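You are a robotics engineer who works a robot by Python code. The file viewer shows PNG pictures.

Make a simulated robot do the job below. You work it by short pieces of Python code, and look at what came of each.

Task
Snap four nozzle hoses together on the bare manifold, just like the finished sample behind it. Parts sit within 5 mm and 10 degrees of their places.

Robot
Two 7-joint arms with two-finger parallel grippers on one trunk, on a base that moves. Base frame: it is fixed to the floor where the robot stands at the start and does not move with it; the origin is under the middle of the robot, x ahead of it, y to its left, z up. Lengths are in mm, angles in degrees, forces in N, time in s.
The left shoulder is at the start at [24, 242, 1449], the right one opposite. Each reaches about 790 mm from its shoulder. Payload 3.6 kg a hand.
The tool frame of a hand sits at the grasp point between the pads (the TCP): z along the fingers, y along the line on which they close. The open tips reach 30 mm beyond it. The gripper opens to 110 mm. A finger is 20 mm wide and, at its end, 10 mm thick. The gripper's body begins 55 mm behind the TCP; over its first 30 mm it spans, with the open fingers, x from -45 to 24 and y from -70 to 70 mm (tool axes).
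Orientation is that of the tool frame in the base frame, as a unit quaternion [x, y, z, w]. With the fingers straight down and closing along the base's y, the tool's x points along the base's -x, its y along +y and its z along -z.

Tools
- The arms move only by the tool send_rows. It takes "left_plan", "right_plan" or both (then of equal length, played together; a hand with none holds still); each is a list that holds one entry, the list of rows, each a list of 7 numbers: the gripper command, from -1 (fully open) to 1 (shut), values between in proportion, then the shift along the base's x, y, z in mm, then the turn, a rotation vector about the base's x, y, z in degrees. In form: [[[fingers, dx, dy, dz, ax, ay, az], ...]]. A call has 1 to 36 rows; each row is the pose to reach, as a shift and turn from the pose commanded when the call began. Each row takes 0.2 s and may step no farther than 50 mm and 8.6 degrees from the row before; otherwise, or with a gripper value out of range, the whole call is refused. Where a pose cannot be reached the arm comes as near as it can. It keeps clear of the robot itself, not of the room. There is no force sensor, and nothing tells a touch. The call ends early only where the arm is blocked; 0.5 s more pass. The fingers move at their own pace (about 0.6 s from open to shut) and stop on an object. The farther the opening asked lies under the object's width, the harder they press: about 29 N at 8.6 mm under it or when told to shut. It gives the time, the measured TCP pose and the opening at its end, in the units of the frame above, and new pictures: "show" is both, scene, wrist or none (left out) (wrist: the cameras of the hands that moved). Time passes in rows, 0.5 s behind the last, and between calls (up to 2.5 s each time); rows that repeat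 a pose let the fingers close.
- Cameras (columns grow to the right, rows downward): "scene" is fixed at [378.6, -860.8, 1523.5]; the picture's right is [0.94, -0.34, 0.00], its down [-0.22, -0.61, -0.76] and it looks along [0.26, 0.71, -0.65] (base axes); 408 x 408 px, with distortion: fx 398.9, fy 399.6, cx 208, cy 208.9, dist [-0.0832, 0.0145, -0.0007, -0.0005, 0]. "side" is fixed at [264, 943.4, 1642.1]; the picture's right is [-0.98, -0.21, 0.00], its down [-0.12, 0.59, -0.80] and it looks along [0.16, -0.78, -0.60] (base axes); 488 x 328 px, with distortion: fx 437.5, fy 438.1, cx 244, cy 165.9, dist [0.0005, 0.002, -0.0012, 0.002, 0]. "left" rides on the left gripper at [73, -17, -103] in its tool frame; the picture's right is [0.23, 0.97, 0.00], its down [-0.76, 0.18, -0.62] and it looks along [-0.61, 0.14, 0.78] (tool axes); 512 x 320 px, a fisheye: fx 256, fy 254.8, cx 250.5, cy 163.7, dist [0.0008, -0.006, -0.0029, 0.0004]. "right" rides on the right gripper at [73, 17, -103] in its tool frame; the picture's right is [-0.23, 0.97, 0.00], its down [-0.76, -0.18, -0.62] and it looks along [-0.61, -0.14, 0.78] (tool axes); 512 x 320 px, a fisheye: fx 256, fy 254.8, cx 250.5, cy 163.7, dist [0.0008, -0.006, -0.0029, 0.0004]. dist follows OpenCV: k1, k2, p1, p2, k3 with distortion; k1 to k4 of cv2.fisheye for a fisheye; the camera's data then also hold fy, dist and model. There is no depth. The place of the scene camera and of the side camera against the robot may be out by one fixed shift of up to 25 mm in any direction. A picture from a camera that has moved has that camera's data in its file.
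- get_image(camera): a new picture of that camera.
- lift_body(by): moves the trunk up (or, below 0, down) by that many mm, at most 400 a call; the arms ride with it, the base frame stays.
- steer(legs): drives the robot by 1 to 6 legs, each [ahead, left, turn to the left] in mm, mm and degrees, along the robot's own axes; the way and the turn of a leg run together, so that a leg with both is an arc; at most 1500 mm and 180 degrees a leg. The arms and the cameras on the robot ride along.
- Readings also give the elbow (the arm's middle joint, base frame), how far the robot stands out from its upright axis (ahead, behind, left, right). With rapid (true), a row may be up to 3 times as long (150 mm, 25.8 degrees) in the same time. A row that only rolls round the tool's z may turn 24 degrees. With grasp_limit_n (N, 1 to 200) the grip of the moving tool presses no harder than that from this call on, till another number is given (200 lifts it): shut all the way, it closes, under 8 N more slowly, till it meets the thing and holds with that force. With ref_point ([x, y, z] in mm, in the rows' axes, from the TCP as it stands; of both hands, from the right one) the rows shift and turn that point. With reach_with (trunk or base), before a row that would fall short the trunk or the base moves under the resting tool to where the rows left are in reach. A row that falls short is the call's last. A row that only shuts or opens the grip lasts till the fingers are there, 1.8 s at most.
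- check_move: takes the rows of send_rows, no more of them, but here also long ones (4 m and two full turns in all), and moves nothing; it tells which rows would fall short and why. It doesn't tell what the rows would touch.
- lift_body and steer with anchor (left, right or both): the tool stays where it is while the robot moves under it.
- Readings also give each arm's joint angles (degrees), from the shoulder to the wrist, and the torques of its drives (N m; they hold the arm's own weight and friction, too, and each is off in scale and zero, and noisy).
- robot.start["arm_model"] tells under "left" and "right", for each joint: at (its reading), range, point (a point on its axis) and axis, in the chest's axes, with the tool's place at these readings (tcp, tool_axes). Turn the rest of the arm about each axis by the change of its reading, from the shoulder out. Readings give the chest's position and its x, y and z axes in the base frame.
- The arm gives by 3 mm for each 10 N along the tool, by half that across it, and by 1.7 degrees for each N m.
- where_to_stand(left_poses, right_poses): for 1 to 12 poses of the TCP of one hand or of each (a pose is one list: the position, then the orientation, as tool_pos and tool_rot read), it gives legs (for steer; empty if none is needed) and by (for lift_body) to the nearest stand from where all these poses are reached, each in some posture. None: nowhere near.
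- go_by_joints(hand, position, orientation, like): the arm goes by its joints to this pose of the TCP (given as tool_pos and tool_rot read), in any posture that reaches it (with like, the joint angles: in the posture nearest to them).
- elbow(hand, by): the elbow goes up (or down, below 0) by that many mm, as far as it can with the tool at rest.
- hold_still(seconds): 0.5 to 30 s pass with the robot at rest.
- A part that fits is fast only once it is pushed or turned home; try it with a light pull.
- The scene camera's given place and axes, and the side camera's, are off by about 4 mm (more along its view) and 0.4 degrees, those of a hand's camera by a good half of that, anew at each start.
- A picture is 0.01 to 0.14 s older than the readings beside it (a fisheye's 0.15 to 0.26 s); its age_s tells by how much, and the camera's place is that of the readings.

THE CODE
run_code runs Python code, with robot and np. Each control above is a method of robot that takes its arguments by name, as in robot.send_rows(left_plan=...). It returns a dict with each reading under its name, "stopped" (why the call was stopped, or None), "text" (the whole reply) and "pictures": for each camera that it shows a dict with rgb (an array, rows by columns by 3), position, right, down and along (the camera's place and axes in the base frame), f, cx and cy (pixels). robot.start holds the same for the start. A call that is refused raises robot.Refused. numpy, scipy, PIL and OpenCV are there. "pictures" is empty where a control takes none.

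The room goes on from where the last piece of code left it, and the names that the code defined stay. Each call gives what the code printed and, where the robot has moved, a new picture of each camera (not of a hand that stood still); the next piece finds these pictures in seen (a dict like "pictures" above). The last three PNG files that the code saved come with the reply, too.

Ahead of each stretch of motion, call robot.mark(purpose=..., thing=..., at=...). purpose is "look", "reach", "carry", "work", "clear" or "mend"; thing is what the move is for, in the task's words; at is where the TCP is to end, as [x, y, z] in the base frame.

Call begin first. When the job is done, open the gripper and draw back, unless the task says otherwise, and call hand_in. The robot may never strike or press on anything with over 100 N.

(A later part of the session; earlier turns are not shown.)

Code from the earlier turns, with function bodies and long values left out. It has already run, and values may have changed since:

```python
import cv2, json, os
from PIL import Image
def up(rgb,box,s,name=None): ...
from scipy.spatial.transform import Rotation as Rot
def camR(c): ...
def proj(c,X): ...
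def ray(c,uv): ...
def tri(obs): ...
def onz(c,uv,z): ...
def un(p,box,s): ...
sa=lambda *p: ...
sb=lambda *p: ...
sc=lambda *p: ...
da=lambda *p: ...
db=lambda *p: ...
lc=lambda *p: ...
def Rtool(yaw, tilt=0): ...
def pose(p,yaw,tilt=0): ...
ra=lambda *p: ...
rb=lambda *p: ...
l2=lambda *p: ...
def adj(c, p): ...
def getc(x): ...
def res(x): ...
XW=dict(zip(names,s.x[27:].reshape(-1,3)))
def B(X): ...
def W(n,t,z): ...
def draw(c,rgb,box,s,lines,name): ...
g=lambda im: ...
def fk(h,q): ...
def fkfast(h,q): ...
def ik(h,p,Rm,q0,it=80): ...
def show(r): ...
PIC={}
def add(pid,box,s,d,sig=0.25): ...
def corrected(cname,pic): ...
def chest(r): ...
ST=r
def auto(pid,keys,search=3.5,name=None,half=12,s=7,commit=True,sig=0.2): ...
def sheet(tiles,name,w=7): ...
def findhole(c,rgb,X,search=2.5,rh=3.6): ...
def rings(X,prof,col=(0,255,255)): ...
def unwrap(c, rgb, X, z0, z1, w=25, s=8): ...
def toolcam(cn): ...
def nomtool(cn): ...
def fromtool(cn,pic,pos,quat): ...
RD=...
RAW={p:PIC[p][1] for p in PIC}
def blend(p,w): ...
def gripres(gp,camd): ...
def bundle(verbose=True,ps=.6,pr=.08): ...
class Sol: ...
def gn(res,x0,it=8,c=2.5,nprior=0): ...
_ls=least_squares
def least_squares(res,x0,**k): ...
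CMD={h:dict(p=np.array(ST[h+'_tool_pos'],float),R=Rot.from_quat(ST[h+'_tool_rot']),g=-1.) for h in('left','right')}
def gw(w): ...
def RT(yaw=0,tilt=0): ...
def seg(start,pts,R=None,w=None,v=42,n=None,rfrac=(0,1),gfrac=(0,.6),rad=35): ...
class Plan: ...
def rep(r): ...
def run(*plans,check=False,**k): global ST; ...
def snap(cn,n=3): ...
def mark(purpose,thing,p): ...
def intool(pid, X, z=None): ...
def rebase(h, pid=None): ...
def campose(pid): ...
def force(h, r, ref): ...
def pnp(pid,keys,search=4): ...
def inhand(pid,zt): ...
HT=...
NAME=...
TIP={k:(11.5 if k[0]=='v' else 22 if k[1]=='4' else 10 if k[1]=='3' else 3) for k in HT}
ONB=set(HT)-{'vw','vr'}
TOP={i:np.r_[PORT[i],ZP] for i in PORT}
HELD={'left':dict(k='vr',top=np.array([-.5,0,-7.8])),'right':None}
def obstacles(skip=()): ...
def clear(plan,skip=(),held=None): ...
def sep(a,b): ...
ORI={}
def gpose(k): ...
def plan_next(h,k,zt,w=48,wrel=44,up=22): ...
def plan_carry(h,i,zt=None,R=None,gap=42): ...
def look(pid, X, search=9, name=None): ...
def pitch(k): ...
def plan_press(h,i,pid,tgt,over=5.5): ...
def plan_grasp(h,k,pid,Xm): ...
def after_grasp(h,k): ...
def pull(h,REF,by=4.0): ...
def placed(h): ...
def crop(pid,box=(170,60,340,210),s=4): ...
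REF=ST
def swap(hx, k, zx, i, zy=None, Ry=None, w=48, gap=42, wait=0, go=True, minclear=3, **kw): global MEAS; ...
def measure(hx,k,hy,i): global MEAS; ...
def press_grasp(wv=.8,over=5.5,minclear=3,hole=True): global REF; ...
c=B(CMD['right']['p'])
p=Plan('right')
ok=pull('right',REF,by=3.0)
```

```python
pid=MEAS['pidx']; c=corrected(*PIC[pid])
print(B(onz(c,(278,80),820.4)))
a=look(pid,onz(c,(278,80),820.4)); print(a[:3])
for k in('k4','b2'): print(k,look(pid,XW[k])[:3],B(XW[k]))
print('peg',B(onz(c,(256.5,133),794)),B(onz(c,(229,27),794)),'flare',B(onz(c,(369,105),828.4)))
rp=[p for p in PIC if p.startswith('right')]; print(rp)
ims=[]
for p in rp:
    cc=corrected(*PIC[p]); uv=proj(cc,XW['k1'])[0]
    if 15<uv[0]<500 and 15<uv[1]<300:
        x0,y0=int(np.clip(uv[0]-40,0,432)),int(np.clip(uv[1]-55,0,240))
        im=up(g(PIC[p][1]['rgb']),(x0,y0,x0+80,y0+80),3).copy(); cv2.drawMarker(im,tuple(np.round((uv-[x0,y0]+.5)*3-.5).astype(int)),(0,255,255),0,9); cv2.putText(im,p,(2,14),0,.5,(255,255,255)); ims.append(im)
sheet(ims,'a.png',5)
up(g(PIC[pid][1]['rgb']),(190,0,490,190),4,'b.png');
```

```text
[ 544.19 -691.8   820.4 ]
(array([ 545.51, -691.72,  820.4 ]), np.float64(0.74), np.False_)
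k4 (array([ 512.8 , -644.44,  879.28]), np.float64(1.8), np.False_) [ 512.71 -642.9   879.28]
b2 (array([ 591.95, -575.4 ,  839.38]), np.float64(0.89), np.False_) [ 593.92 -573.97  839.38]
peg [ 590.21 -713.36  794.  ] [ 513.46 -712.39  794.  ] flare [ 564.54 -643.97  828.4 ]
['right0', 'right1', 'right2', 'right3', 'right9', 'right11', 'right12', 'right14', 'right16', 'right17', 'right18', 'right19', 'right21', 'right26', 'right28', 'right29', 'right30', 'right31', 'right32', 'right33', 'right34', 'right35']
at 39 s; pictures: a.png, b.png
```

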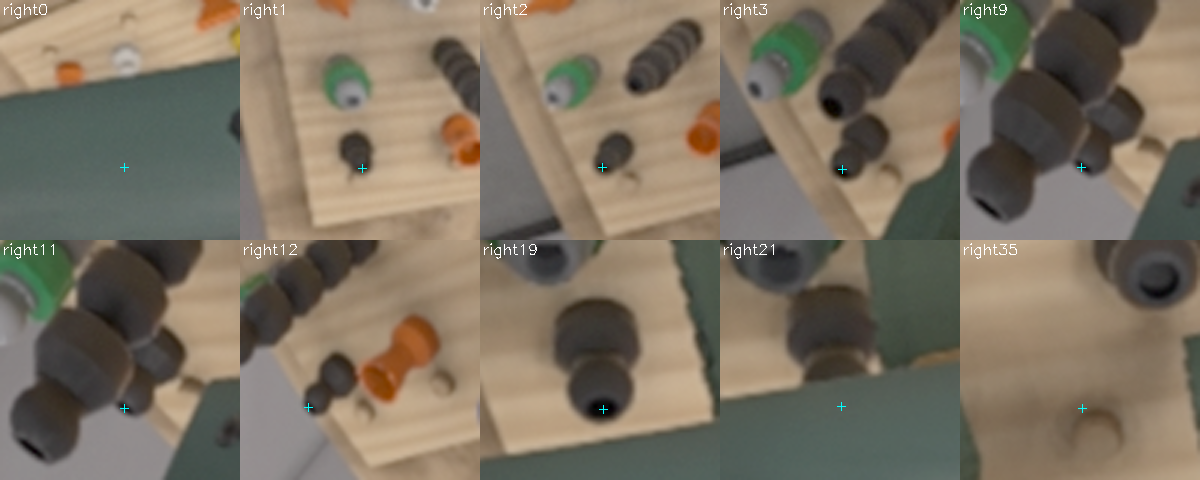

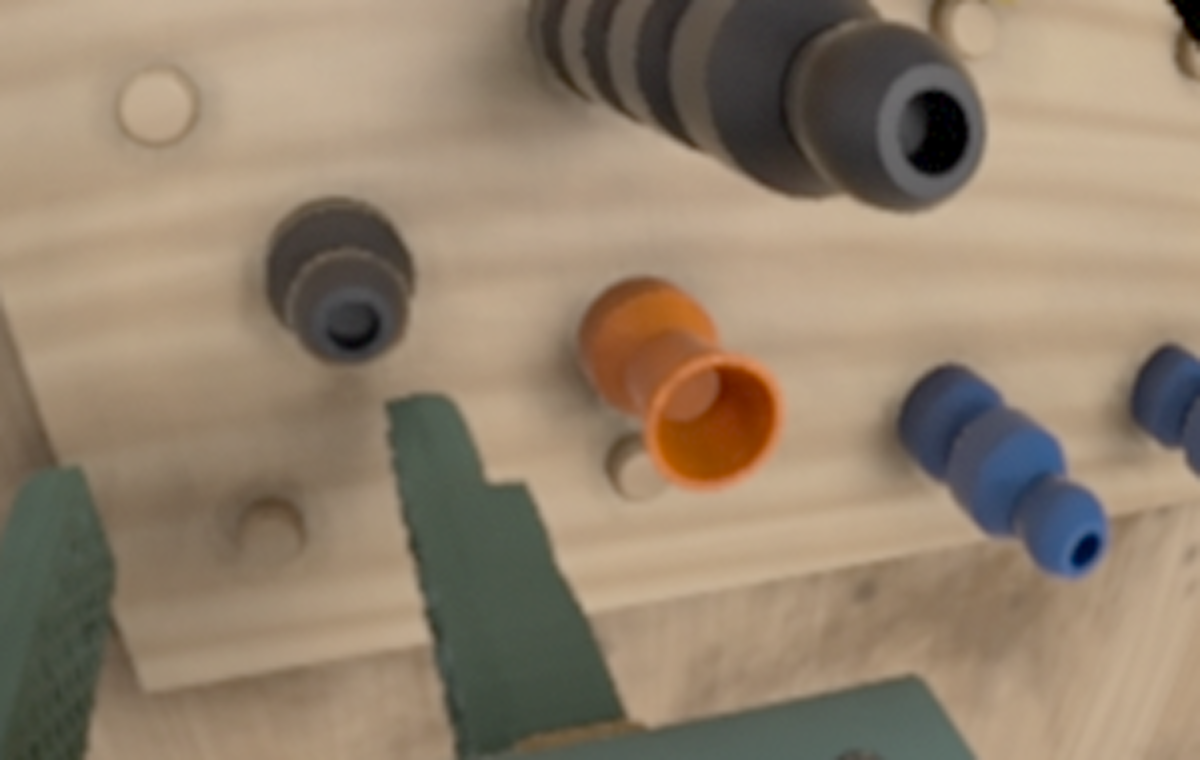

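```python
XW['k1']=W(545.5,-691.7,820.4); XW['flare']=W(564.2,-644,828.4)
def clear(plan,skip=(),held=None,last=False):
    ob=obstacles(skip); C=np.array([W(*o[1:4]) for o in ob]); rad=np.array([o[4] for o in ob]); th=np.linspace(0,2*np.pi,16,endpoint=False)
    P=(C[:,None,:]+rad[:,None,None]*np.stack([np.cos(th),np.sin(th),0*th],1)).reshape(-1,3); best=(1e9,)
    rows=[plan.start]+plan.rows; sg=1 if plan.h=='right' else -1
    for i in range(1,len(rows)):
        for u in((1,) if last else (.25,.5,.75,1)):
            p=rows[i-1][0]*(1-u)+rows[i][0]*u; R=rows[i][1].as_matrix(); w=max(55*(1-rows[i][2]),22)/2
            Q=(P-p)@R
            bx={'tip+':([-10,w,0],[10,w+11,30]),'tip-':([-10,-w-11,0],[10,-w,30]),'f+':([-11,w,-55],[11,w+16.5,4]),'f-':([-11,-w-16.5,-55],[11,-w,4]),'body':([-45,-70,-140],[25,70,-55]),'cam':([45,17*sg-30,-135],[100,17*sg+30,-80])}
            if held: bx['part']=([-12,-12,held['top'][2]],[12,12,held['top'][2]+HT[held['k']]])
            for nm,(lo,hi) in bx.items():
                d=np.linalg.norm(np.maximum(0,np.maximum(np.array(lo)-Q,Q-np.array(hi))),axis=1); j=d.argmin()
                if d[j]<best[0]: best=(float(round(d[j],1)),nm,ob[j//16][0],i)
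    return best
def scan(h,k,w,yaws=(-45,-30,-15,0,15,30,45),tilts=(-12,-6,0,6,12)):
    old=ORI.get(k)
    for tl in tilts:
        out=[]
        for y in yaws:
            ORI[k]=(y,tl); gp,R=gpose(k); p=Plan(h); p.rows=[(W(*gp),R,gw(w))]; c=clear(p,[k],last=True); out.append(f"{y}:{c[0]}({c[1]},{c[2]})")
        print(k,'tilt',tl,' '.join(out))
    ORI.pop(k)
    if old: ORI[k]=old
scan('right','k1',38); scan('left','b1',44); scan('right','mw',40)
```

```text
k1 tilt -12 -45:6.3(f+,flare) -30:4.0(f+,flare) -15:3.9(f+,flare) 0:1.2(f+,flare) 15:3.1(body,k4) 30:0.0(body,k4) 45:0.0(body,k4)
k1 tilt -6 -45:4.9(f+,flare) -30:3.9(f+,flare) -15:3.9(f+,flare) 0:1.8(f+,flare) 15:0.0(body,k4) 30:0.0(body,k4) 45:0.0(body,k4)
k1 tilt 0 -45:4.2(f+,flare) -30:3.8(f+,flare) -15:3.9(f+,flare) 0:0.0(body,k4) 15:0.0(body,k4) 30:0.0(body,k4) 45:0.0(body,k4)
k1 tilt 6 -45:1.7(f+,flare) -30:3.8(f+,flare) -15:2.7(body,k4) 0:0.0(body,k4) 15:0.0(body,k4) 30:0.0(body,k4) 45:0.0(body,k4)
k1 tilt 12 -45:1.3(f+,flare) -30:2.5(body,k4) -15:0.0(body,k4) 0:0.0(body,k4) 15:0.0(body,k4) 30:0.0(body,k4) 45:0.5(body,k4)
b1 tilt -12 -45:1.0(body,b4) -30:0.0(body,b4) -15:0.0(body,b4) 0:0.0(body,b4) 15:0.0(body,b4) 30:0.0(body,b4) 45:0.0(body,b4)
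b1 tilt -6 -45:0.0(body,b4) -30:0.0(body,b4) -15:0.0(body,b4) 0:0.0(body,b4) 15:0.0(body,b4) 30:0.0(body,b4) 45:3.6(body,b4)
b1 tilt 0 -45:0.0(body,b4) -30:0.0(body,b4) -15:0.0(body,b4) 0:0.0(body,b4) 15:0.0(body,b4) 30:6.4(body,b4) 45:12.2(body,b4)
b1 tilt 6 -45:0.0(body,b4) -30:0.0(body,b4) -15:0.0(body,b4) 0:0.5(body,b4) 15:5.2(body,b4) 30:14.8(body,b4) 45:20.6(body,b4)
b1 tilt 12 -45:0.0(body,b4) -30:0.0(body,b4) -15:2.4(body,b4) 0:5.7(body,b4) 15:14.8(body,b4) 30:24.1(body,b4) 45:29.8(body,b4)
mw tilt -12 -45:0.0(f+,k4) -30:0.0(f+,k4) -15:0.0(f-,cone) 0:0.0(body,k4) 15:0.0(body,k4) 30:0.0(body,k4) 45:0.0(body,k4)
mw tilt -6 -45:0.0(f+,k4) -30:0.0(f-,cone) -15:0.0(f-,cone) 0:0.0(body,k4) 15:0.0(body,k4) 30:0.0(body,k4) 45:0.0(body,k4)
mw tilt 0 -45:0.0(body,k4) -30:0.0(body,k4) -15:0.0(f-,cone) 0:0.0(body,k4) 15:0.0(body,k4) 30:0.0(body,k4) 45:0.0(body,k4)
mw tilt 6 -45:0.0(body,k4) -30:0.0(body,k4) -15:0.0(f-,cone) 0:0.1(f-,cone) 15:0.0(f-,cone) 30:4.2(f-,cone) 45:1.6(body,k4)
mw tilt 12 -45:2.4(body,k4) -30:3.3(f-,cone) -15:0.5(f-,cone) 0:0.1(f-,cone) 15:0.0(f-,cone) 30:1.7(f-,cone) 45:9.9(f-,cone)
at 39 s; pictures: none, as the robot has not moved
```

```python
ORI['k1']=(-25,0)
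M=MEAS; REF=ST
py=plan_press('left',2,M['pidy'],M['b']*.8+TOP[2]*.2,9)
rebase('right',M['pidx']); gp,R=gpose('k1')
px=Plan('right').go((568,-708,862),(gp[0],gp[1],862),R=R,w=36,n=7,rad=12,rfrac=(.3,1),gfrac=(.3,.8))
print(clear(px),clear(py,[2])); assert clear(px)[0]>3
mark('work','yellow valve piece: press onto port 2 (right hand shifts over the black 1-link piece, which slid)',py)
run(px,py)
ok=pull('left',REF,3.5); print('fast',ok)
if ok: placed('left')
pidx=snap('right'); a=look(pidx,XW['k1']); print(a[:3],campose(pidx))
Image.fromarray(np.hstack([a[3],crop(snap('left'))])).save('a.png')
```

```text
(5.3, 'tip+', 'k1', 1) (33.3, 'f+', 'hose1', 7)
t 41.2 stopped None
  left [ 563.4 -227.2  863.6] off [ 0.6 -0.9  7.9] rot [ 0.2 -0.  -0.2] w 27.5 q [66.6, 15.1, -92.8, 81.0, 91.6, -91.5, 96.7] tq [7.5, -1.83, 2.16, 0.68, -0.05, 1.28, 0.09]
  right [ 543.2 -691.6  861.6] off [-2.3  0.1 -0.4] rot [-0.1 -0.1 -0.1] w 35.6 q [53.9, 63.6, -76.9, 88.0, 94.5, -78.2, 73.2] tq [11.89, 6.98, 6.48, 0.57, 0.27, -0.01, 0.03]
pressed: tcp [ 563.33 -227.24  863.16] expected seat [ 562.74 -226.37  864.68] cmd 855.7 force [-0.4  5.6 20.3]
t 41.9 stopped None
  left [ 563.8 -226.2  864.1] off [ 1.1  0.1 -2.6] rot [ 0.1 -0.  -0.2] w 27.5 q [66.8, 15.5, -92.9, 81.9, 91.7, -91.7, 97.2] tq [15.67, -2.64, 7.74, 3.43, 0.14, 0.69, 0.07]
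  right [ 544.5 -692.1  861.3] off [-1.  -0.4 -0.7] rot [-0.2  0.1 -0.1] w 35.6 q [54.0, 63.7, -76.9, 88.1, 94.6, -78.3, 73.3] tq [12.18, 8.26, 6.56, 0.85, 0.27, -0.03, 0.08]
pulled: tcp [ 563.73 -226.32  864.08] rise 0.9 force [ 2.8  2.  -4.2]
fast True
hose 2 ['vy'] top measured 871.3 nominal 872.4
(array([ 545.47, -691.03,  820.4 ]), np.float64(0.75), np.False_) [ 545.56 -691.4   861.54]
at 42 s; pictures: scene, right, left, side, a.png
```

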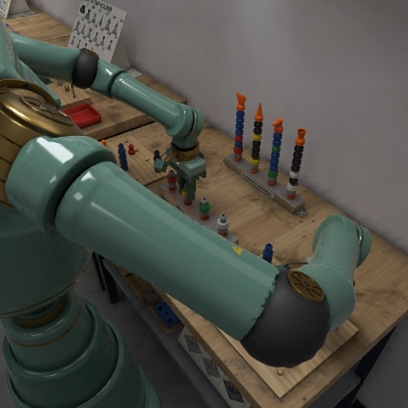

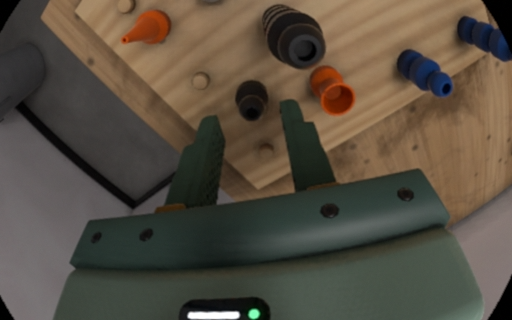

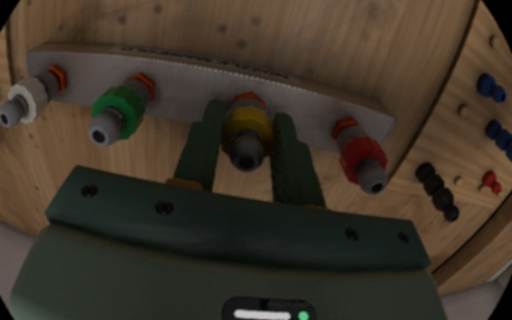

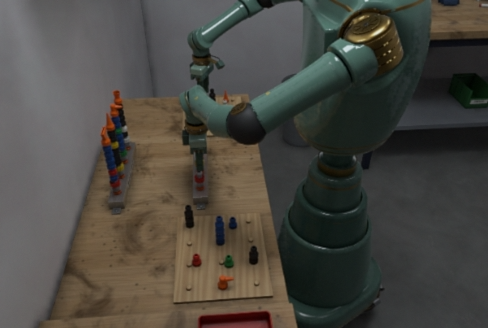

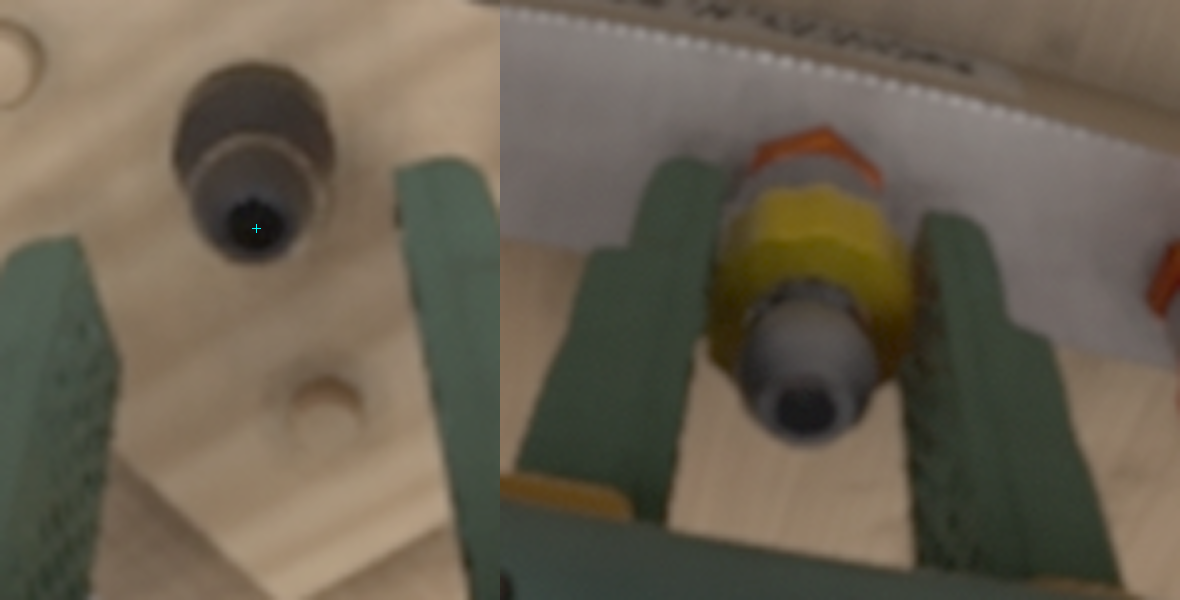

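```python
PEGS=[(n,t) for n in(435.5,515,594.5) for t in(-25,44.5,114.5,184.5)]+[(n,t) for n in(433.5,513.3,592.5) for t in(-503,-573,-643,-713)]
_obst=obstacles
def obstacles(skip=()):
    o=_obst(skip)
    for n,t in PEGS:
        if all(np.hypot(*(B(XW[k])[:2]-[n,t]))>8 for k in ONB): o+=[('peg',n,t,z,6) for z in(789,794.5)]
    return o
def plan_next(h,k,zt,w=46,wrel=44,up=None,via=()):
    p=Plan(h); c=B(CMD[h]['p']); gp,R=gpose(k); up=HT[k]-TIP[k]+12 if up is None else up
    if CMD[h]['g']>gw(wrel)+.01: p.grip(wrel,1)
    zt=max(zt,gp[2]+up)
    pts=[(c[0],c[1],max(zt,c[2]+1))]+list(via)+[(gp[0],gp[1],zt)]+([(gp[0],gp[1],gp[2]+up)] if zt>gp[2]+up+.5 else [])
    return p.go(*pts,R=R,w=w,rad=40,rfrac=(.15,.85),gfrac=(.3,.7))
def plan_grasp(h,k,pid,Xm):
    rebase(h,pid); XW[k]=W(Xm[0],Xm[1],XW[k][2]); gp,R=gpose(k); c=B(CMD[h]['p'])
    n=int(max(4,np.ceil((c[2]-gp[2])/16)+1))
    return Plan(h).go(((c[0]+7*gp[0])/8,(c[1]+7*gp[1])/8,.65*c[2]+.35*gp[2]),tuple(gp),n=n).wait(1).grip(0,3)
scan('left','b1',40,yaws=(20,25,30,35,40,45),tilts=(0,5))
ORI['b1']=(35,0)
px=plan_grasp('right','k1',pidx,a[0]); pl=plan_next('left','b1',935,w=40)
print(clear(px,['k1']),clear(pl)); assert clear(px,['k1'])[0]>3 and clear(pl)[0]>3
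mark('reach','black 1-link piece (left hand lets go and reaches for the blue 1-link piece)',px)
run(px,pl)
im=after_grasp('right','k1')
pidl=snap('left'); a=look(pidl,W(*B(XW['b1'])[:2],820.4)); print(a[:3],campose(pidl),B(XW['b1']))
Image.fromarray(np.hstack([im,a[3]])).save('a.png')
```

```text
b1 tilt 0 20:0.4(body,b4) 25:3.6(body,b4) 30:6.4(body,b4) 35:5.1(tip-,peg) 40:3.1(tip-,peg) 45:1.2(tip-,peg)
b1 tilt 5 20:7.3(body,b4) 25:9.8(tip-,peg) 30:7.2(tip-,peg) 35:4.6(tip-,peg) 40:2.5(tip-,peg) 45:1.1(tip-,peg)
(4.7, 'f+', 'flare', 5) (7.8, 'tip-', 'hose2', 1)
t 45.4 stopped None
  left [476.5 -11.1 861.6] off [-2.5 -0.9 -0.8] rot [-0.3  0.2  0.2] w 40.2 q [61.8, 56.4, -94.7, 112.8, 82.8, -81.4, 121.5] tq [10.85, 3.5, 5.7, 2.1, -0.05, 0.21, 0.13]
  right [ 544.4 -690.9  821.7] off [-1.1  0.2  0.3] rot [-0.1  0.1 -0. ] w 22.9 q [50.6, 59.6, -77.2, 81.6, 91.5, -73.2, 69.7] tq [12.29, 8.13, 6.02, 0.61, 0.21, -0.03, 0.06]
held k1 tcp [ 545.43 -690.55  821.85] top in tool [1.8  0.41 1.45] guess [-0.24 -0.42  1.45] 0.5 False w 22.9
(array([479.25, -10.58, 820.4 ]), np.float64(0.75), np.False_) [476.72 -10.3  861.79] [479.01 -10.18 820.32]
at 45 s; pictures: scene, right, left, side, a.png
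```

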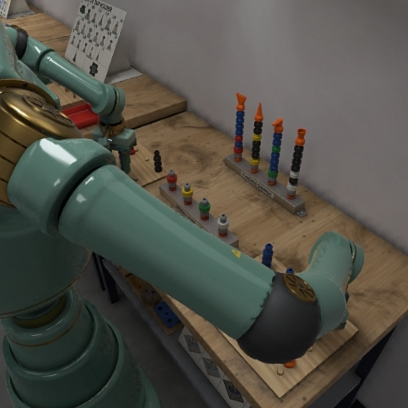

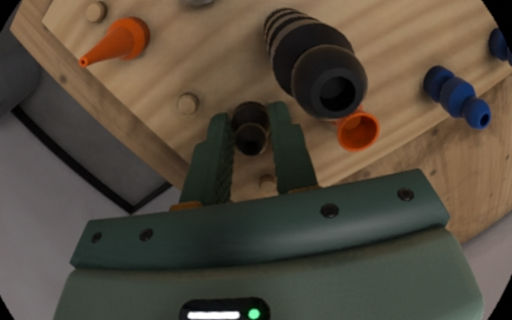

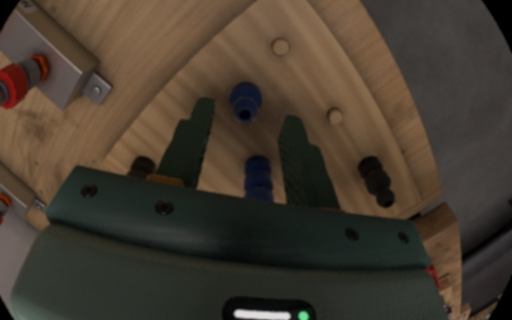

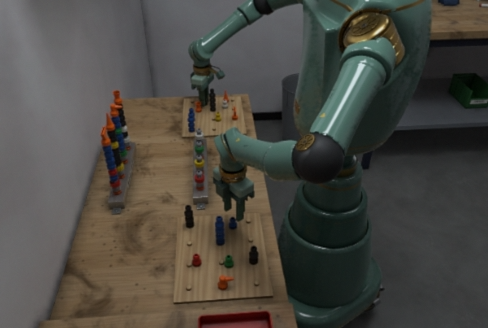

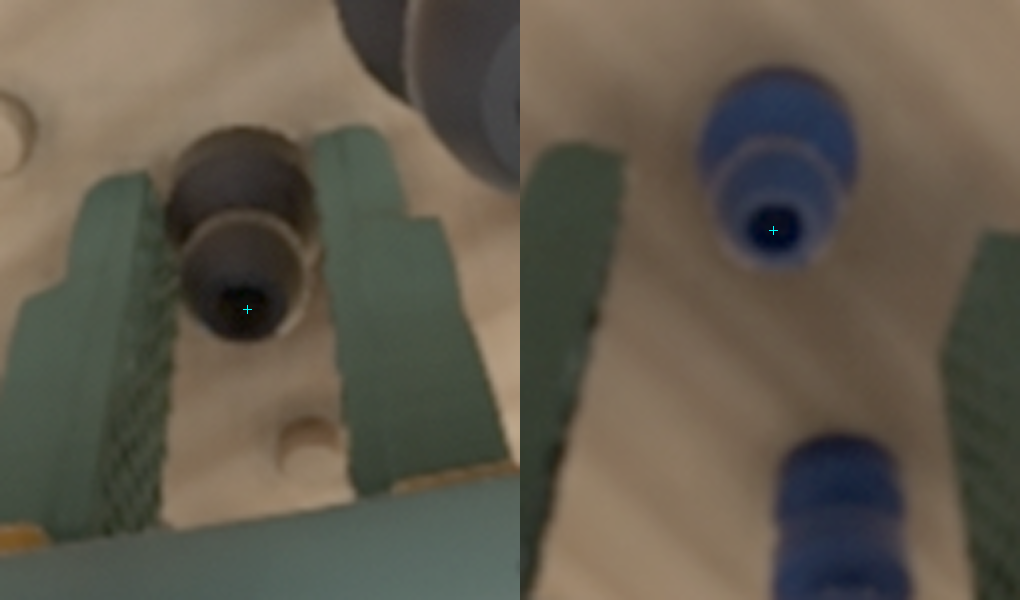

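```python
def outline(pid,Xtop,k,box=None,s=6):
    cn,pic=PIC[pid]; c=corrected(cn,pic); H=HT[k]
    prof=[(0,3.6),(-H,10.2),(-H+3,11.3),(-H+10,11.3)]
    L=rings(Xtop,prof)
    uv=proj(c,Xtop-[0,0,H/2])[0]; x0,y0=int(uv[0])-40,int(uv[1])-50
    return draw(c,g(pic['rgb']),(x0,y0,x0+80,y0+100),s,L,None)
def heldworld(pid):
    cn=PIC[pid][0]; return W(*campose(pid))+Rot.from_quat(RD[pid][cn+'_tool_rot']).apply(HELD[cn]['top'])
pg=[p for p in PIC if p.startswith('right')][-1]
Image.fromarray(np.hstack([outline(pidx,XW['k1'],'k1'),outline(pg,heldworld(pg),'k1')])).save('a.png')
```

```text
at 45 s; pictures: a.png
```

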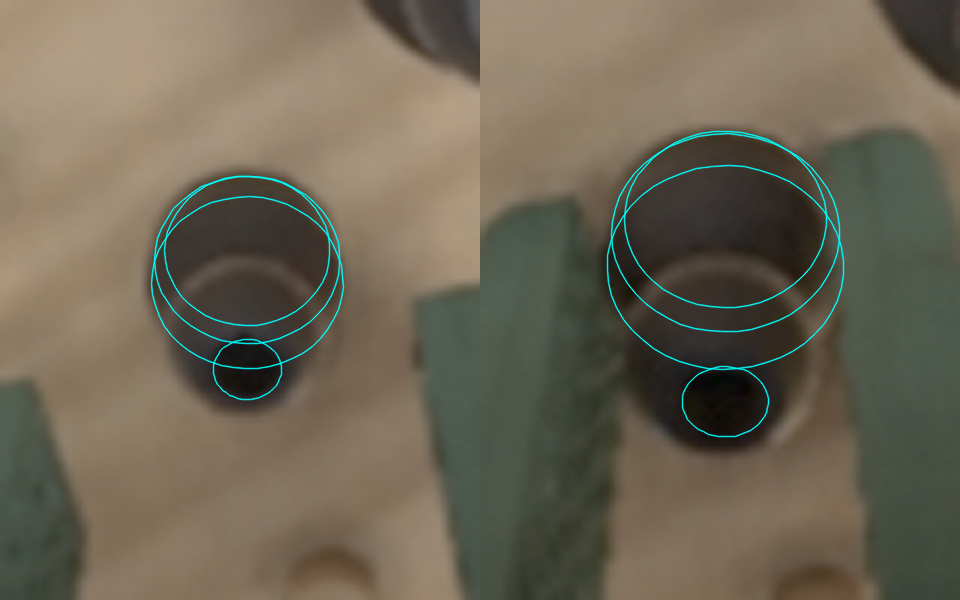

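```python
HELD['right']['top']=np.array([1.6,0.1,1.45])
pl=plan_grasp('left','b1',pidl,a[0]); pr=plan_carry('right',4,945,RT(),44)
print(clear(pl,['b1']),clear(pr,held=HELD['right']),sep(pl,pr)); assert clear(pl,['b1'])[0]>3 and clear(pr,held=HELD['right'])[0]>3
mark('carry','black 1-link piece to hose 4 (left hand grips the blue 1-link piece)',pr)
run(pl,pr)
im=after_grasp('left','b1'); pg=[p for p in PIC if p.startswith('left')][-1]
pidy=snap('right'); b=look(pidy,W(*TOP[4])); print(b[:3],campose(pidy),TOP[4],inhand(pidy,1.45))
Image.fromarray(np.hstack([outline(pg,heldworld(pg),'b1'),b[3]])).save('a.png')
MEAS=dict(hx='left',k=None,hy='right',i=4,pidy=pidy,b=b[0])
```

```text
(5.1, 'tip-', 'peg', 5) (9.2, 'tip-', 'peg', 1) 376
t 48.6 stopped None
  left [481.7 -10.4 821.6] off [2.5 0.2 0.2] rot [-0.3  0.3  0.2] w 21.8 q [57.8, 52.9, -94.9, 105.7, 78.7, -76.4, 117.9] tq [10.24, 3.74, 5.81, 2.28, -0.03, 0.21, 0.07]
  right [ 564.  -378.5  949.9] off [-1.2 -1.8  0. ] rot [-0.   0.  -0.2] w 22.9 q [71.5, 28.4, -85.0, 98.0, 102.3, -105.1, 102.4] tq [15.47, 1.53, 7.07, 1.71, 0.2, 0.09, 0.04]
held b1 tcp [481.97 -10.44 821.38] top in tool [ 2.22 -0.52  0.98] guess [2.31 1.44 0.98] 0.67 False w 21.8
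(array([ 564.65, -375.37,  872.4 ]), np.float64(0.61), np.False_) [ 564.77 -377.98  949.65] [ 563.6 -376.6  872.4] (array([ 1.37, -0.15,  1.45]), array([250.4, 147.7]))
at 49 s; pictures: scene, right, left, side, a.png
```

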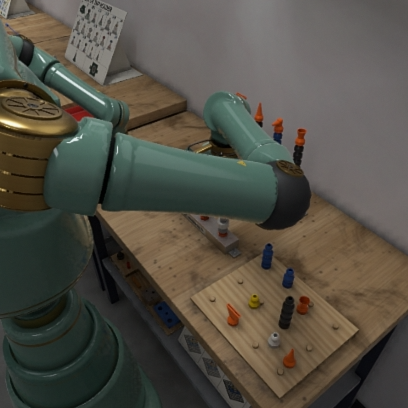

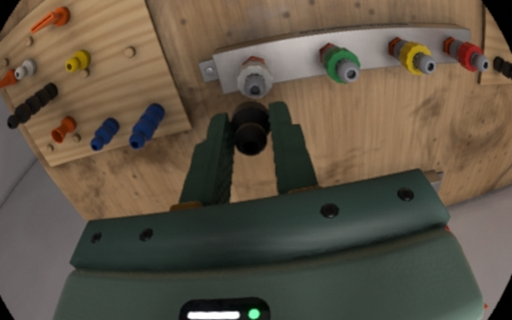

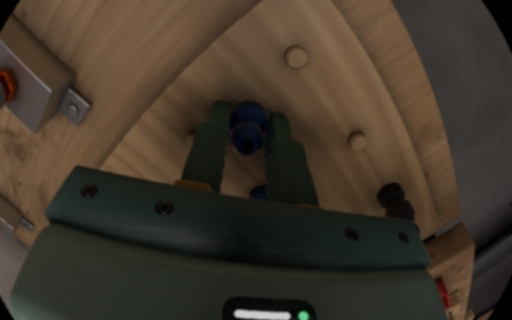

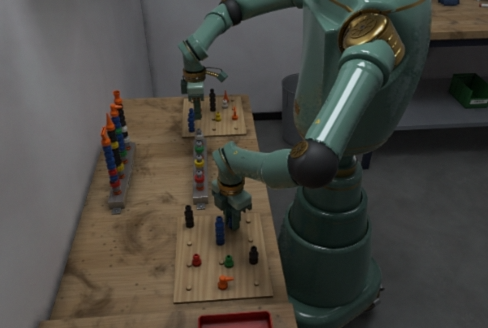

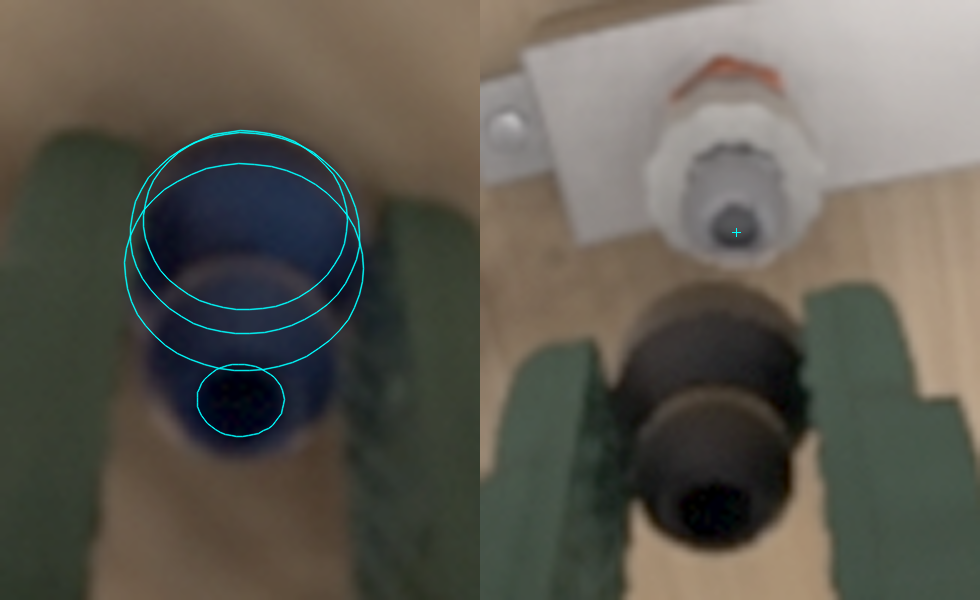

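```python
CMD['left']['p']=CMD['left']['p']+W(2.0,-.6,.5); CMD['right']['p']=CMD['right']['p']+W(-.75,-.4,-.2)
HELD['right']['top']=np.array([1.4,-.1,1.45])
def rebase(h,pid=None,gain=.35):
    p=W(*campose(pid)) if pid else np.array(ST[h+'_tool_pos'],float)
    CMD[h]['p']=CMD[h]['p']+gain*(p-CMD[h]['p'])
def press_grasp(wv=.7,over=9,minclear=3,hole=True,by=3.5):
    global REF
    M=MEAS; hx,hy=M['hx'],M['hy']; REF=ST; plans=[]
    py=plan_press(hy,M['i'],M['pidy'],M['b']*wv+TOP[M['i']]*(1-wv),over); plans.append(py); cy=clear(py,[M['i']]); assert cy[0]>minclear,cy
    if M['k']:
        px=plan_grasp(hx,M['k'],M['pidx'],M['a']); plans.append(px); cx=clear(px,[M['k']]); print('clear',cx,cy); assert cx[0]>minclear
    mark('work',f"{NAME[HELD[hy]['k']]}: press onto hose {M['i']}"+(f" (other hand grips the {NAME[M['k']]})" if M['k'] else ''),py)
    run(*plans); ims=[]
    if M['k'] and hole:
        after_grasp(hx,M['k']); pg=[p for p in PIC if p.startswith(hx)][-1]; ims.append(outline(pg,heldworld(pg),M['k']))
    ok=pull(hy,REF,by); print('fast:',ok); pid=snap(hy)
    if hole or HELD[hy]['k'] not in('cone','fan','flare','elbow'): print('in hand after',inhand(pid,HELD[hy]['top'][2]),'before',HELD[hy]['top'])
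    ims.append(crop(pid)); Image.fromarray(np.hstack(ims)).save('a.png')
    if ok: placed(hy)
def rep(r):
    print('t',r['time_s'],'stopped',r['stopped'])
    for h in('left','right'):
        p=np.array(r[h+'_tool_pos']); e=np.degrees((Rot.from_quat(r[h+'_tool_rot'])*CMD[h]['R'].inv()).as_rotvec())
        print(' ',h,B(p).round(1),'off',B(p-CMD[h]['p']).round(1),'rot',B(e).round(1),'w',r[h+'_width'],'q',np.round(r[h+'_joint angles']).astype(int))
press_grasp()
```

```text
t 50.6 stopped None
  left [481.5 -10.2 821.7] off [ 0.2  1.  -0.2] rot [-0.3  0.2  0.2] w 21.8 q [ 58  53 -95 106  79 -76 118]
  right [ 565.9 -376.6  892.4] off [ 0.2 -1.   7.5] rot [-0.  -0.2 -0.1] w 23.0 q [ 65  26 -86  91  93 -98  96]
pressed: tcp [ 566.67 -375.52  892.4 ] expected seat [ 565.74 -375.64  893.85] cmd 884.8 force [-0.9 -3.1 18.6]
t 51.2 stopped None
  left [482.8  -9.8 821.2] off [ 1.6  1.4 -0.7] rot [-0.3  0.3  0.2] w 21.8 q [ 58  53 -95 106  79 -76 118]
  right [ 566.1 -377.2  894.3] off [ 0.3 -1.5 -1.6] rot [-0.   0.  -0.1] w 23.0 q [ 65  26 -86  92  94 -99  97]
pulled: tcp [ 566.03 -376.4   893.7 ] rise 1.3 force [-0.3 -0.4 -5.1]
fast: True
in hand after (array([ 0.05, -0.51,  1.45]), array([250.3, 149.9])) before [ 1.4  -0.1   1.45]
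hose 4 ['vw', 'k1'] top measured 891.6 nominal 892.4
at 51 s; pictures: scene, right, side, a.png
```

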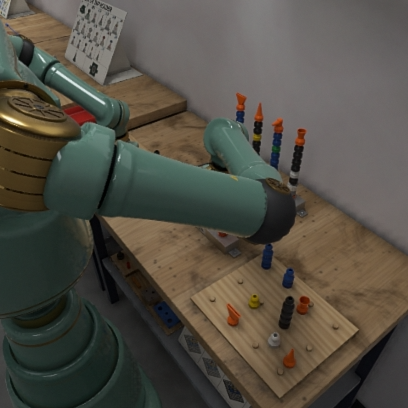

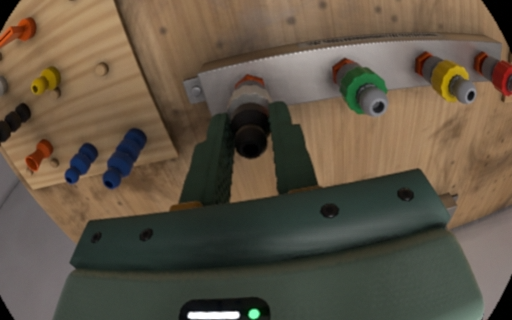

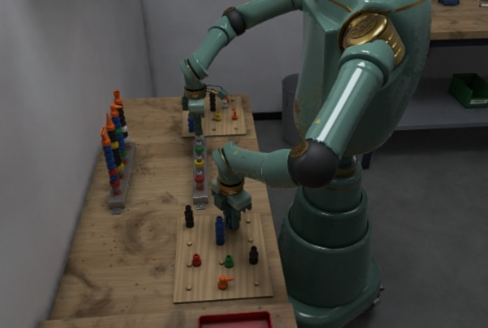

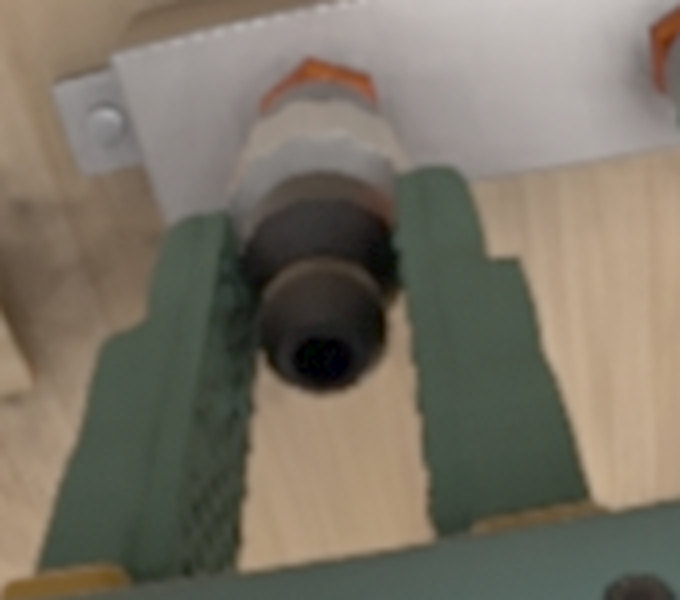

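```python
def flowshift(p0,p1):
    cn=PIC[p0][0]; c=corrected(*PIC[p0]); A,Bm=[cv2.cvtColor(g(PIC[p][1]['rgb']),cv2.COLOR_RGB2GRAY) for p in(p0,p1)]
    Bm=np.clip(Bm*(A[:150].mean()/Bm[:150].mean()),0,255).astype(np.uint8)
    m=np.zeros_like(A); m[8:150,20:492]=255; m[80:,165:340]=0
    f=cv2.goodFeaturesToTrack(A,150,.02,7,mask=m); f2,st,er=cv2.calcOpticalFlowPyrLK(A,Bm,f,None,winSize=(17,17),maxLevel=2)
    u=f[st[:,0]==1,0].astype(float); v=f2[st[:,0]==1,0].astype(float); r=ray(c,u); ok=r[:,2]<-.4; u,v,r=u[ok],v[ok],r[ok]
    X=c['position']+r*((800-c['position'][2])/r[:,2])[:,None]
    def res(d):
        c2=adj(c,np.r_[0,0,0,d[3:]]); c2['position']=c['position']+d[:3]
        return np.r_[((proj(c2,X)-v)/.2).ravel(),d[3:]/.08]
    s=_ls(res,np.zeros(6),loss='soft_l1'); return B(s.x[:3]).round(2),len(u)
rp=[p for p in PIC if p.startswith('right')]; print(rp[-4:],flowshift(rp[-3],rp[-2]))
print('green, first pull (came up):',flowshift('right29','right30'),[campose(p) for p in('right29','right30')])
def pull(h,REF,by=4.5):
    H=HELD[h]; p0=snap(h,2); z0=campose(p0); f0=force(h,ST,REF); c=B(CMD[h]['p'])
    print('pressed: tcp',z0,'expected seat',H['seat'],'cmd',c[2].round(1),'force',f0)
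    if abs(z0[2]-H['seat'][2]+1)>2.8 or z0[2]-c[2]<3: print('NOT AS EXPECTED'); return False
    p=Plan(h).go((c[0],c[1],z0[2]+by),n=2); mark('work',NAME[H['k']]+': light pull to test the snap',p); run(p)
    pid=snap(h,2); z1=campose(pid); d=flowshift(p0,pid); f1=force(h,ST,REF); print('pulled: tcp',z1,'rise',(z1[2]-z0[2]).round(1),'flow',d,'force',f1)
    H['pid']=pid; H['z']=(z0[2]+z1[2])/2
    return d[0][2]<by-2.2
```

```text
['right44', 'right45', 'right46', 'right47'] (array([ 0.63, -0.42, -1.57]), 98)
green, first pull (came up): (array([ 0.04, -0.01, -0.02]), 92) [array([ 564.7 , -300.8 ,  872.16]), array([ 564.7 , -300.8 ,  872.16])]
at 51 s; pictures: none, as the robot has not moved
```

```python
for p in rp: print(p,campose(p).round(1),RAW[p].get('age_s'),end=' | ')
print()
print(flowshift('right28','right29'),flowshift('right16','right17'),flowshift('right17','right18'),flowshift('right46','right47'))
for i in(1,2,3): XW[f'h{i}']=W(*TOP[i])
for p in('right45','right46','right47'): print(p,pnp(p,['h1','h2','h3','b3','b2','my'],6),inhand(p,1.45))
Image.fromarray(np.hstack([crop(p,(200,60,310,180),4) for p in('right44','right45','right46')])).save('a.png')
```

```text
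right0 [ 116.  -554.8 1134.4] 0.17 | right1 [ 394.4 -768.3 1134.5] 0.169 | right2 [ 513.3 -503.8 1120. ] 0.174 | right3 [ 513.5 -503.4  950.8] 0.176 | right9 [ 514.8 -499.7  828.5] 0.188 | right11 [ 514.2 -503.4  829.1] 0.168 | right12 [ 562.9 -378.1  920.2] 0.18 | right14 [ 566.2 -375.   873.9] 0.192 | right16 [ 564.9 -376.7  863.8] 0.189 | right17 [ 564.9 -376.4  864. ] 0.188 | right18 [ 564.5 -376.2  864.9] 0.186 | right19 [ 512.7 -714.   849.9] 0.191 | right21 [ 512.5 -712.   831.5] 0.169 | right26 [ 564.  -300.4  920.1] 0.172 | right28 [ 564.6 -301.5  866.4] 0.2 | right29 [ 564.7 -300.8  872.2] 0.198 | right30 [ 564.7 -300.8  872.2] 0.198 | right31 [ 565.5 -300.7  865.3] 0.179 | right32 [ 565.5 -300.7  865.3] 0.179 | right33 [ 565.8 -300.9  866. ] 0.177 | right34 [ 565.8 -300.9  866. ] 0.177 | right35 [ 568.7 -712.4  845.7] 0.182 | right39 [ 545.6 -691.4  861.5] 0.19 | right41 [ 545.4 -690.6  821.9] 0.179 | right44 [ 564.8 -378.   949.6] 0.17 | right45 [ 566.7 -375.5  892.4] 0.197 | right46 [ 566.  -376.4  893.7] 0.196 | right47 [ 566.  -376.4  893.7] 0.196 | 
(array([-0.08, -0.59,  3.05]), 137) (array([ 0.12, -1.1 , -0.71]), 72) (array([-0.16,  1.3 ,  0.41]), 72) (array([-0.02, -0.02, -0.01]), 86)
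right45 (array([ 565.85, -376.47,  892.81]), 5) (array([ 0.73, -0.4 ,  1.45]), array([250.2, 148.8]))
right46 (array([ 565.95, -376.48,  891.55]), 5) (array([-0.14, -0.24,  1.45]), array([250.9, 150.1]))
right47 (array([ 565.97, -376.53,  891.56]), 5) (array([ 0.05, -0.51,  1.45]), array([250.3, 149.9]))
at 51 s; pictures: a.png
```

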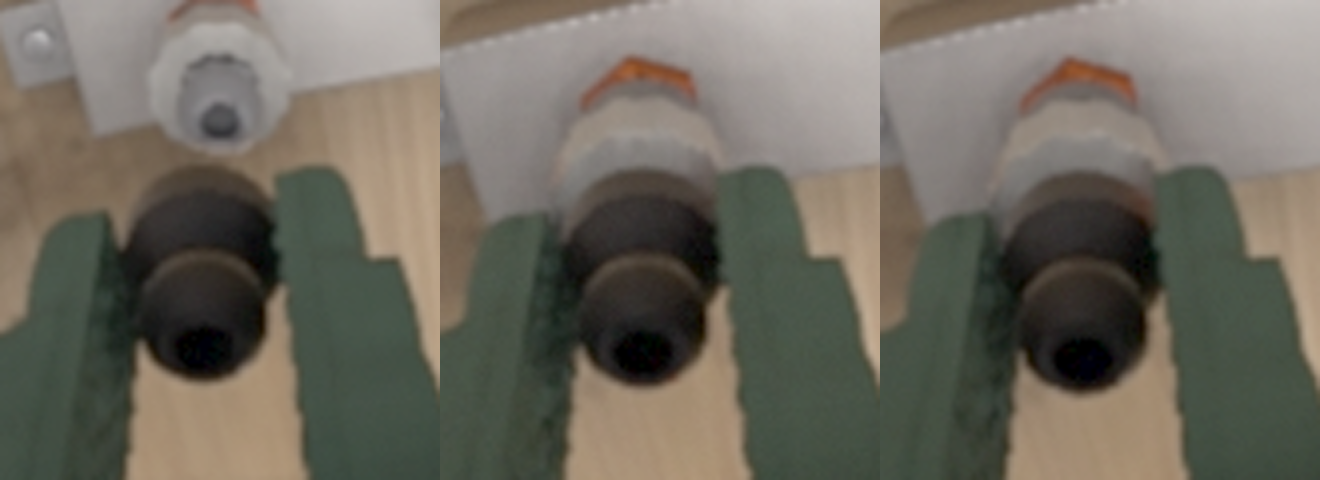

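```python
pn=snap('right'); print(RAW[pn]['age_s'],RAW[pn]['position'],RAW['right47']['position'],seen['right']['position'],seen['right']['age_s'])
print(flowshift('right47',pn),flowshift('right45',pn),pnp(pn,['h1','h2','h3','b3','b2','my'],6),inhand(pn,1.45), B(CMD['right']['p']))
r=robot.get_image(camera='right'); print({k:v for k,v in r.items() if k!='pictures'})
r=robot.check_move(right_plan=[[[1,0,0,0,0,0,0]]]); print({k:v for k,v in r.items() if k!='pictures'})
```

```text
0.196 [ 576.3 -198.7  996.1] [ 576.3 -198.7  996.1] [ 576.3 -198.7  996.1] 0.196
(array([ 0.03, -0.04, -0.  ]), 90) (array([ 0.62, -0.54, -1.55]), 98) (array([ 565.97, -376.53,  891.56]), 5) (array([-0.02, -0.21,  1.45]), array([250.9, 149.9])) [ 565.74 -375.64  895.9 ]
{'stopped': None, 'text': 'taken', 'taken': ''}
{'stopped': None, 'text': 'every row is in reach', 'every row is in reach': ''}
at 51 s; pictures: scene, side
```

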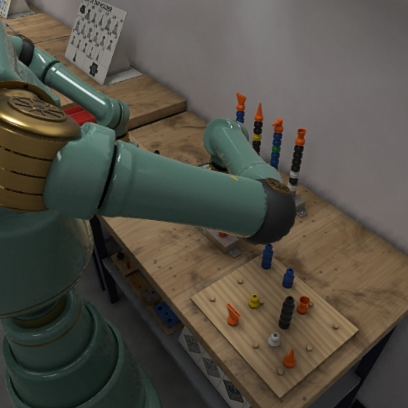

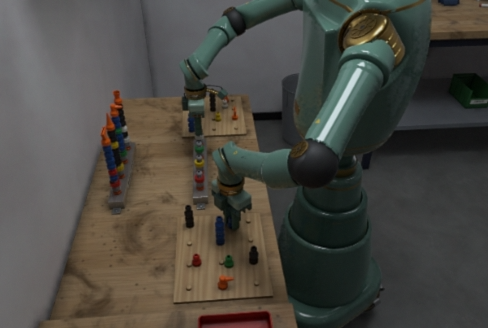

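```python
c=B(CMD['right']['p']); p=Plan('right').go((c[0],c[1],897.6),n=1).wait(1)
mark('work','black 1-link piece: light pull to test the snap',p); run(p)
pn2=snap('right'); print(campose(pn2),force('right',ST,REF),flowshift(pn,pn2),pnp(pn2,['h1','h2','h3','b3','b2','my'],6),inhand(pn2,1.45))
Image.fromarray(np.hstack([crop(p,(200,60,310,180),4) for p in(pn,pn2)])).save('a.png')
```

```text
t 51.7 stopped None
  left [483.1  -9.8 821.4] off [ 1.9  1.4 -0.5] rot [-0.2  0.4  0.2] w 21.8 q [ 58  53 -95 106  79 -76 118]
  right [ 566.1 -377.1  894.3] off [ 0.3 -1.4 -3.3] rot [-0.1  0.4 -0.2] w 23.0 q [ 65  26 -86  92  94 -99  97]
[ 565.83 -376.42  893.53] [-2.4 -2.5 -6.1] (array([-0.68, -0.97,  0.83]), 86) (array([ 565.61, -376.62,  892.14]), 5) (array([-0.08, -0.23,  1.45]), array([250.9, 150. ]))
at 52 s; pictures: scene, side, a.png
```

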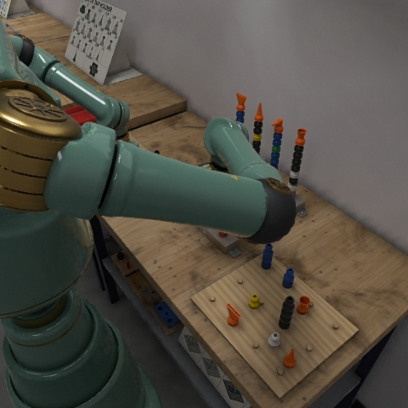

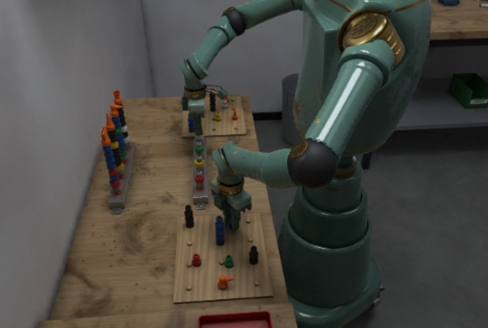

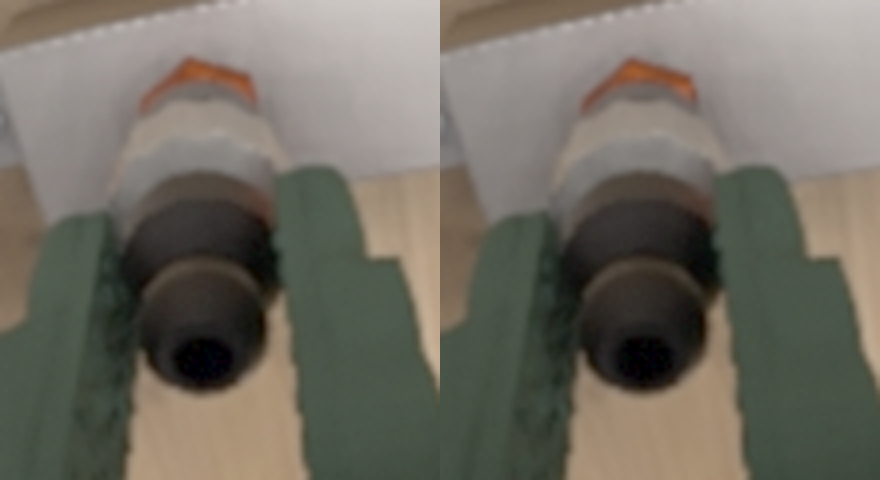

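```python
def seg(start,pts,R=None,w=None,v=44,n=None,rfrac=(0,1),gfrac=(0,.6),rad=35):
    p0,R0,g0=start; P=[p0]+[W(*p) for p in pts]; R1=R0 if R is None else R; g1=g0 if w is None else gw(w)
    D=[P[0]]
    for i in range(1,len(P)-1):
        a,b,c=P[i-1],P[i],P[i+1]; r1=min(rad,np.linalg.norm(b-a)*.5); r2=min(rad,np.linalg.norm(c-b)*.5)
        s=b+(a-b)/max(np.linalg.norm(a-b),1e-6)*r1; e=b+(c-b)/max(np.linalg.norm(c-b),1e-6)*r2
        D+=[(1-u)**2*s+2*u*(1-u)*b+u*u*e for u in np.linspace(0,1,12)]
    D.append(P[-1]); D=np.array(D); L=np.r_[0,np.cumsum(np.linalg.norm(np.diff(D,axis=0),axis=1)+1e-9)]
    rv=(R1*R0.inv()).as_rotvec(); an=np.degrees(np.linalg.norm(rv))
    def prof(n):
        u=(np.arange(n)+.5)/n; sp=np.minimum(np.minimum(1,u/.2),np.sin(np.pi/2*np.minimum(1,(1-u)/.36))**(2 if n>7 else 1)); return np.cumsum(sp)/sp.sum()
    if n is None:
        n=2
        while True:
            s=np.r_[0,prof(n)]; fr=np.clip((s-rfrac[0])/(rfrac[1]-rfrac[0]),0,1)
            if np.diff(s).max()*L[-1]<=v and np.diff(fr).max()*an<=8.2: break
            n+=1
    s=prof(n); rows=[]
    for k,sk in enumerate(s):
        p=np.array([np.interp(sk*L[-1],L,D[:,j]) for j in range(3)])
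        fr=np.clip((sk-rfrac[0])/(rfrac[1]-rfrac[0]),0,1); fg=np.clip(((k+1)/n-gfrac[0])/(gfrac[1]-gfrac[0]),0,1)
        rows.append((p,Rot.from_rotvec(rv*fr)*R0,g0+(g1-g0)*fg))
    return rows
def pull(h,REF,by=5):
    H=HELD[h]; p0=snap(h,2); z0=campose(p0); f0=force(h,ST,REF); c=B(CMD[h]['p'])
    print('pressed: tcp',z0,'expected seat',H['seat'],'cmd',c[2].round(1),'force',f0)
    if not(-4.5<z0[2]-H['seat'][2]<2.0) or z0[2]-c[2]<3: print('NOT AS EXPECTED'); return False
    p=Plan(h).go((c[0],c[1],z0[2]+by),n=1).wait(1); mark('work',NAME[H['k']]+': light pull to test the snap',p); run(p)
    pid=snap(h,2); z1=campose(pid); d=flowshift(p0,pid); f1=force(h,ST,REF); print('pulled: tcp',z1,'rise',(z1[2]-z0[2]).round(1),'flow',d,'force',f1)
    H['pid']=pid; H['z']=(z0[2]+z1[2])/2
    return d[0][2]<2 and z1[2]-z0[2]<3
HELD['left']['top']=np.array([2.2,-.3,1.0])
swap('right','b3',950,1,945,Ry=RT(),gap=44)
```

```text
clear (7.1, 'tip-', 'hose4', 1) (7.2, 'tip-', 'peg', 1) sep 353 rows 8 10
t 54.0 stopped None
  left [ 565.3 -150.6  947.5] off [-0.5  0.7 -1.9] rot [-0.2 -0.1  0.1] w 21.8 q [ 76  31 -90  99 103 -99 100]
  right [ 593.  -503.2  900.5] off [-0.7  0.5 -1.9] rot [ 0.3  0.2 -0.1] w 47.8 q [ 63  42 -79  91  96 -96  78]
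b3 (array([ 593.62, -502.38,  860.4 ]), np.float64(0.59), np.False_) tcp [ 594.   -502.68  900.19] model [ 593.68 -503.69  860.4 ]
hose 1 (array([ 566.7 , -152.57,  872.4 ]), np.float64(0.79), np.False_) tcp [ 565.63 -150.83  947.76] model [ 563.6 -151.6  872.4] held [ 2.2 -0.3  1. ] (array([ 1.27, -0.49,  1.  ]), array([246.1, 147. ]))
at 54 s; pictures: scene, right, left, side, a.png
```

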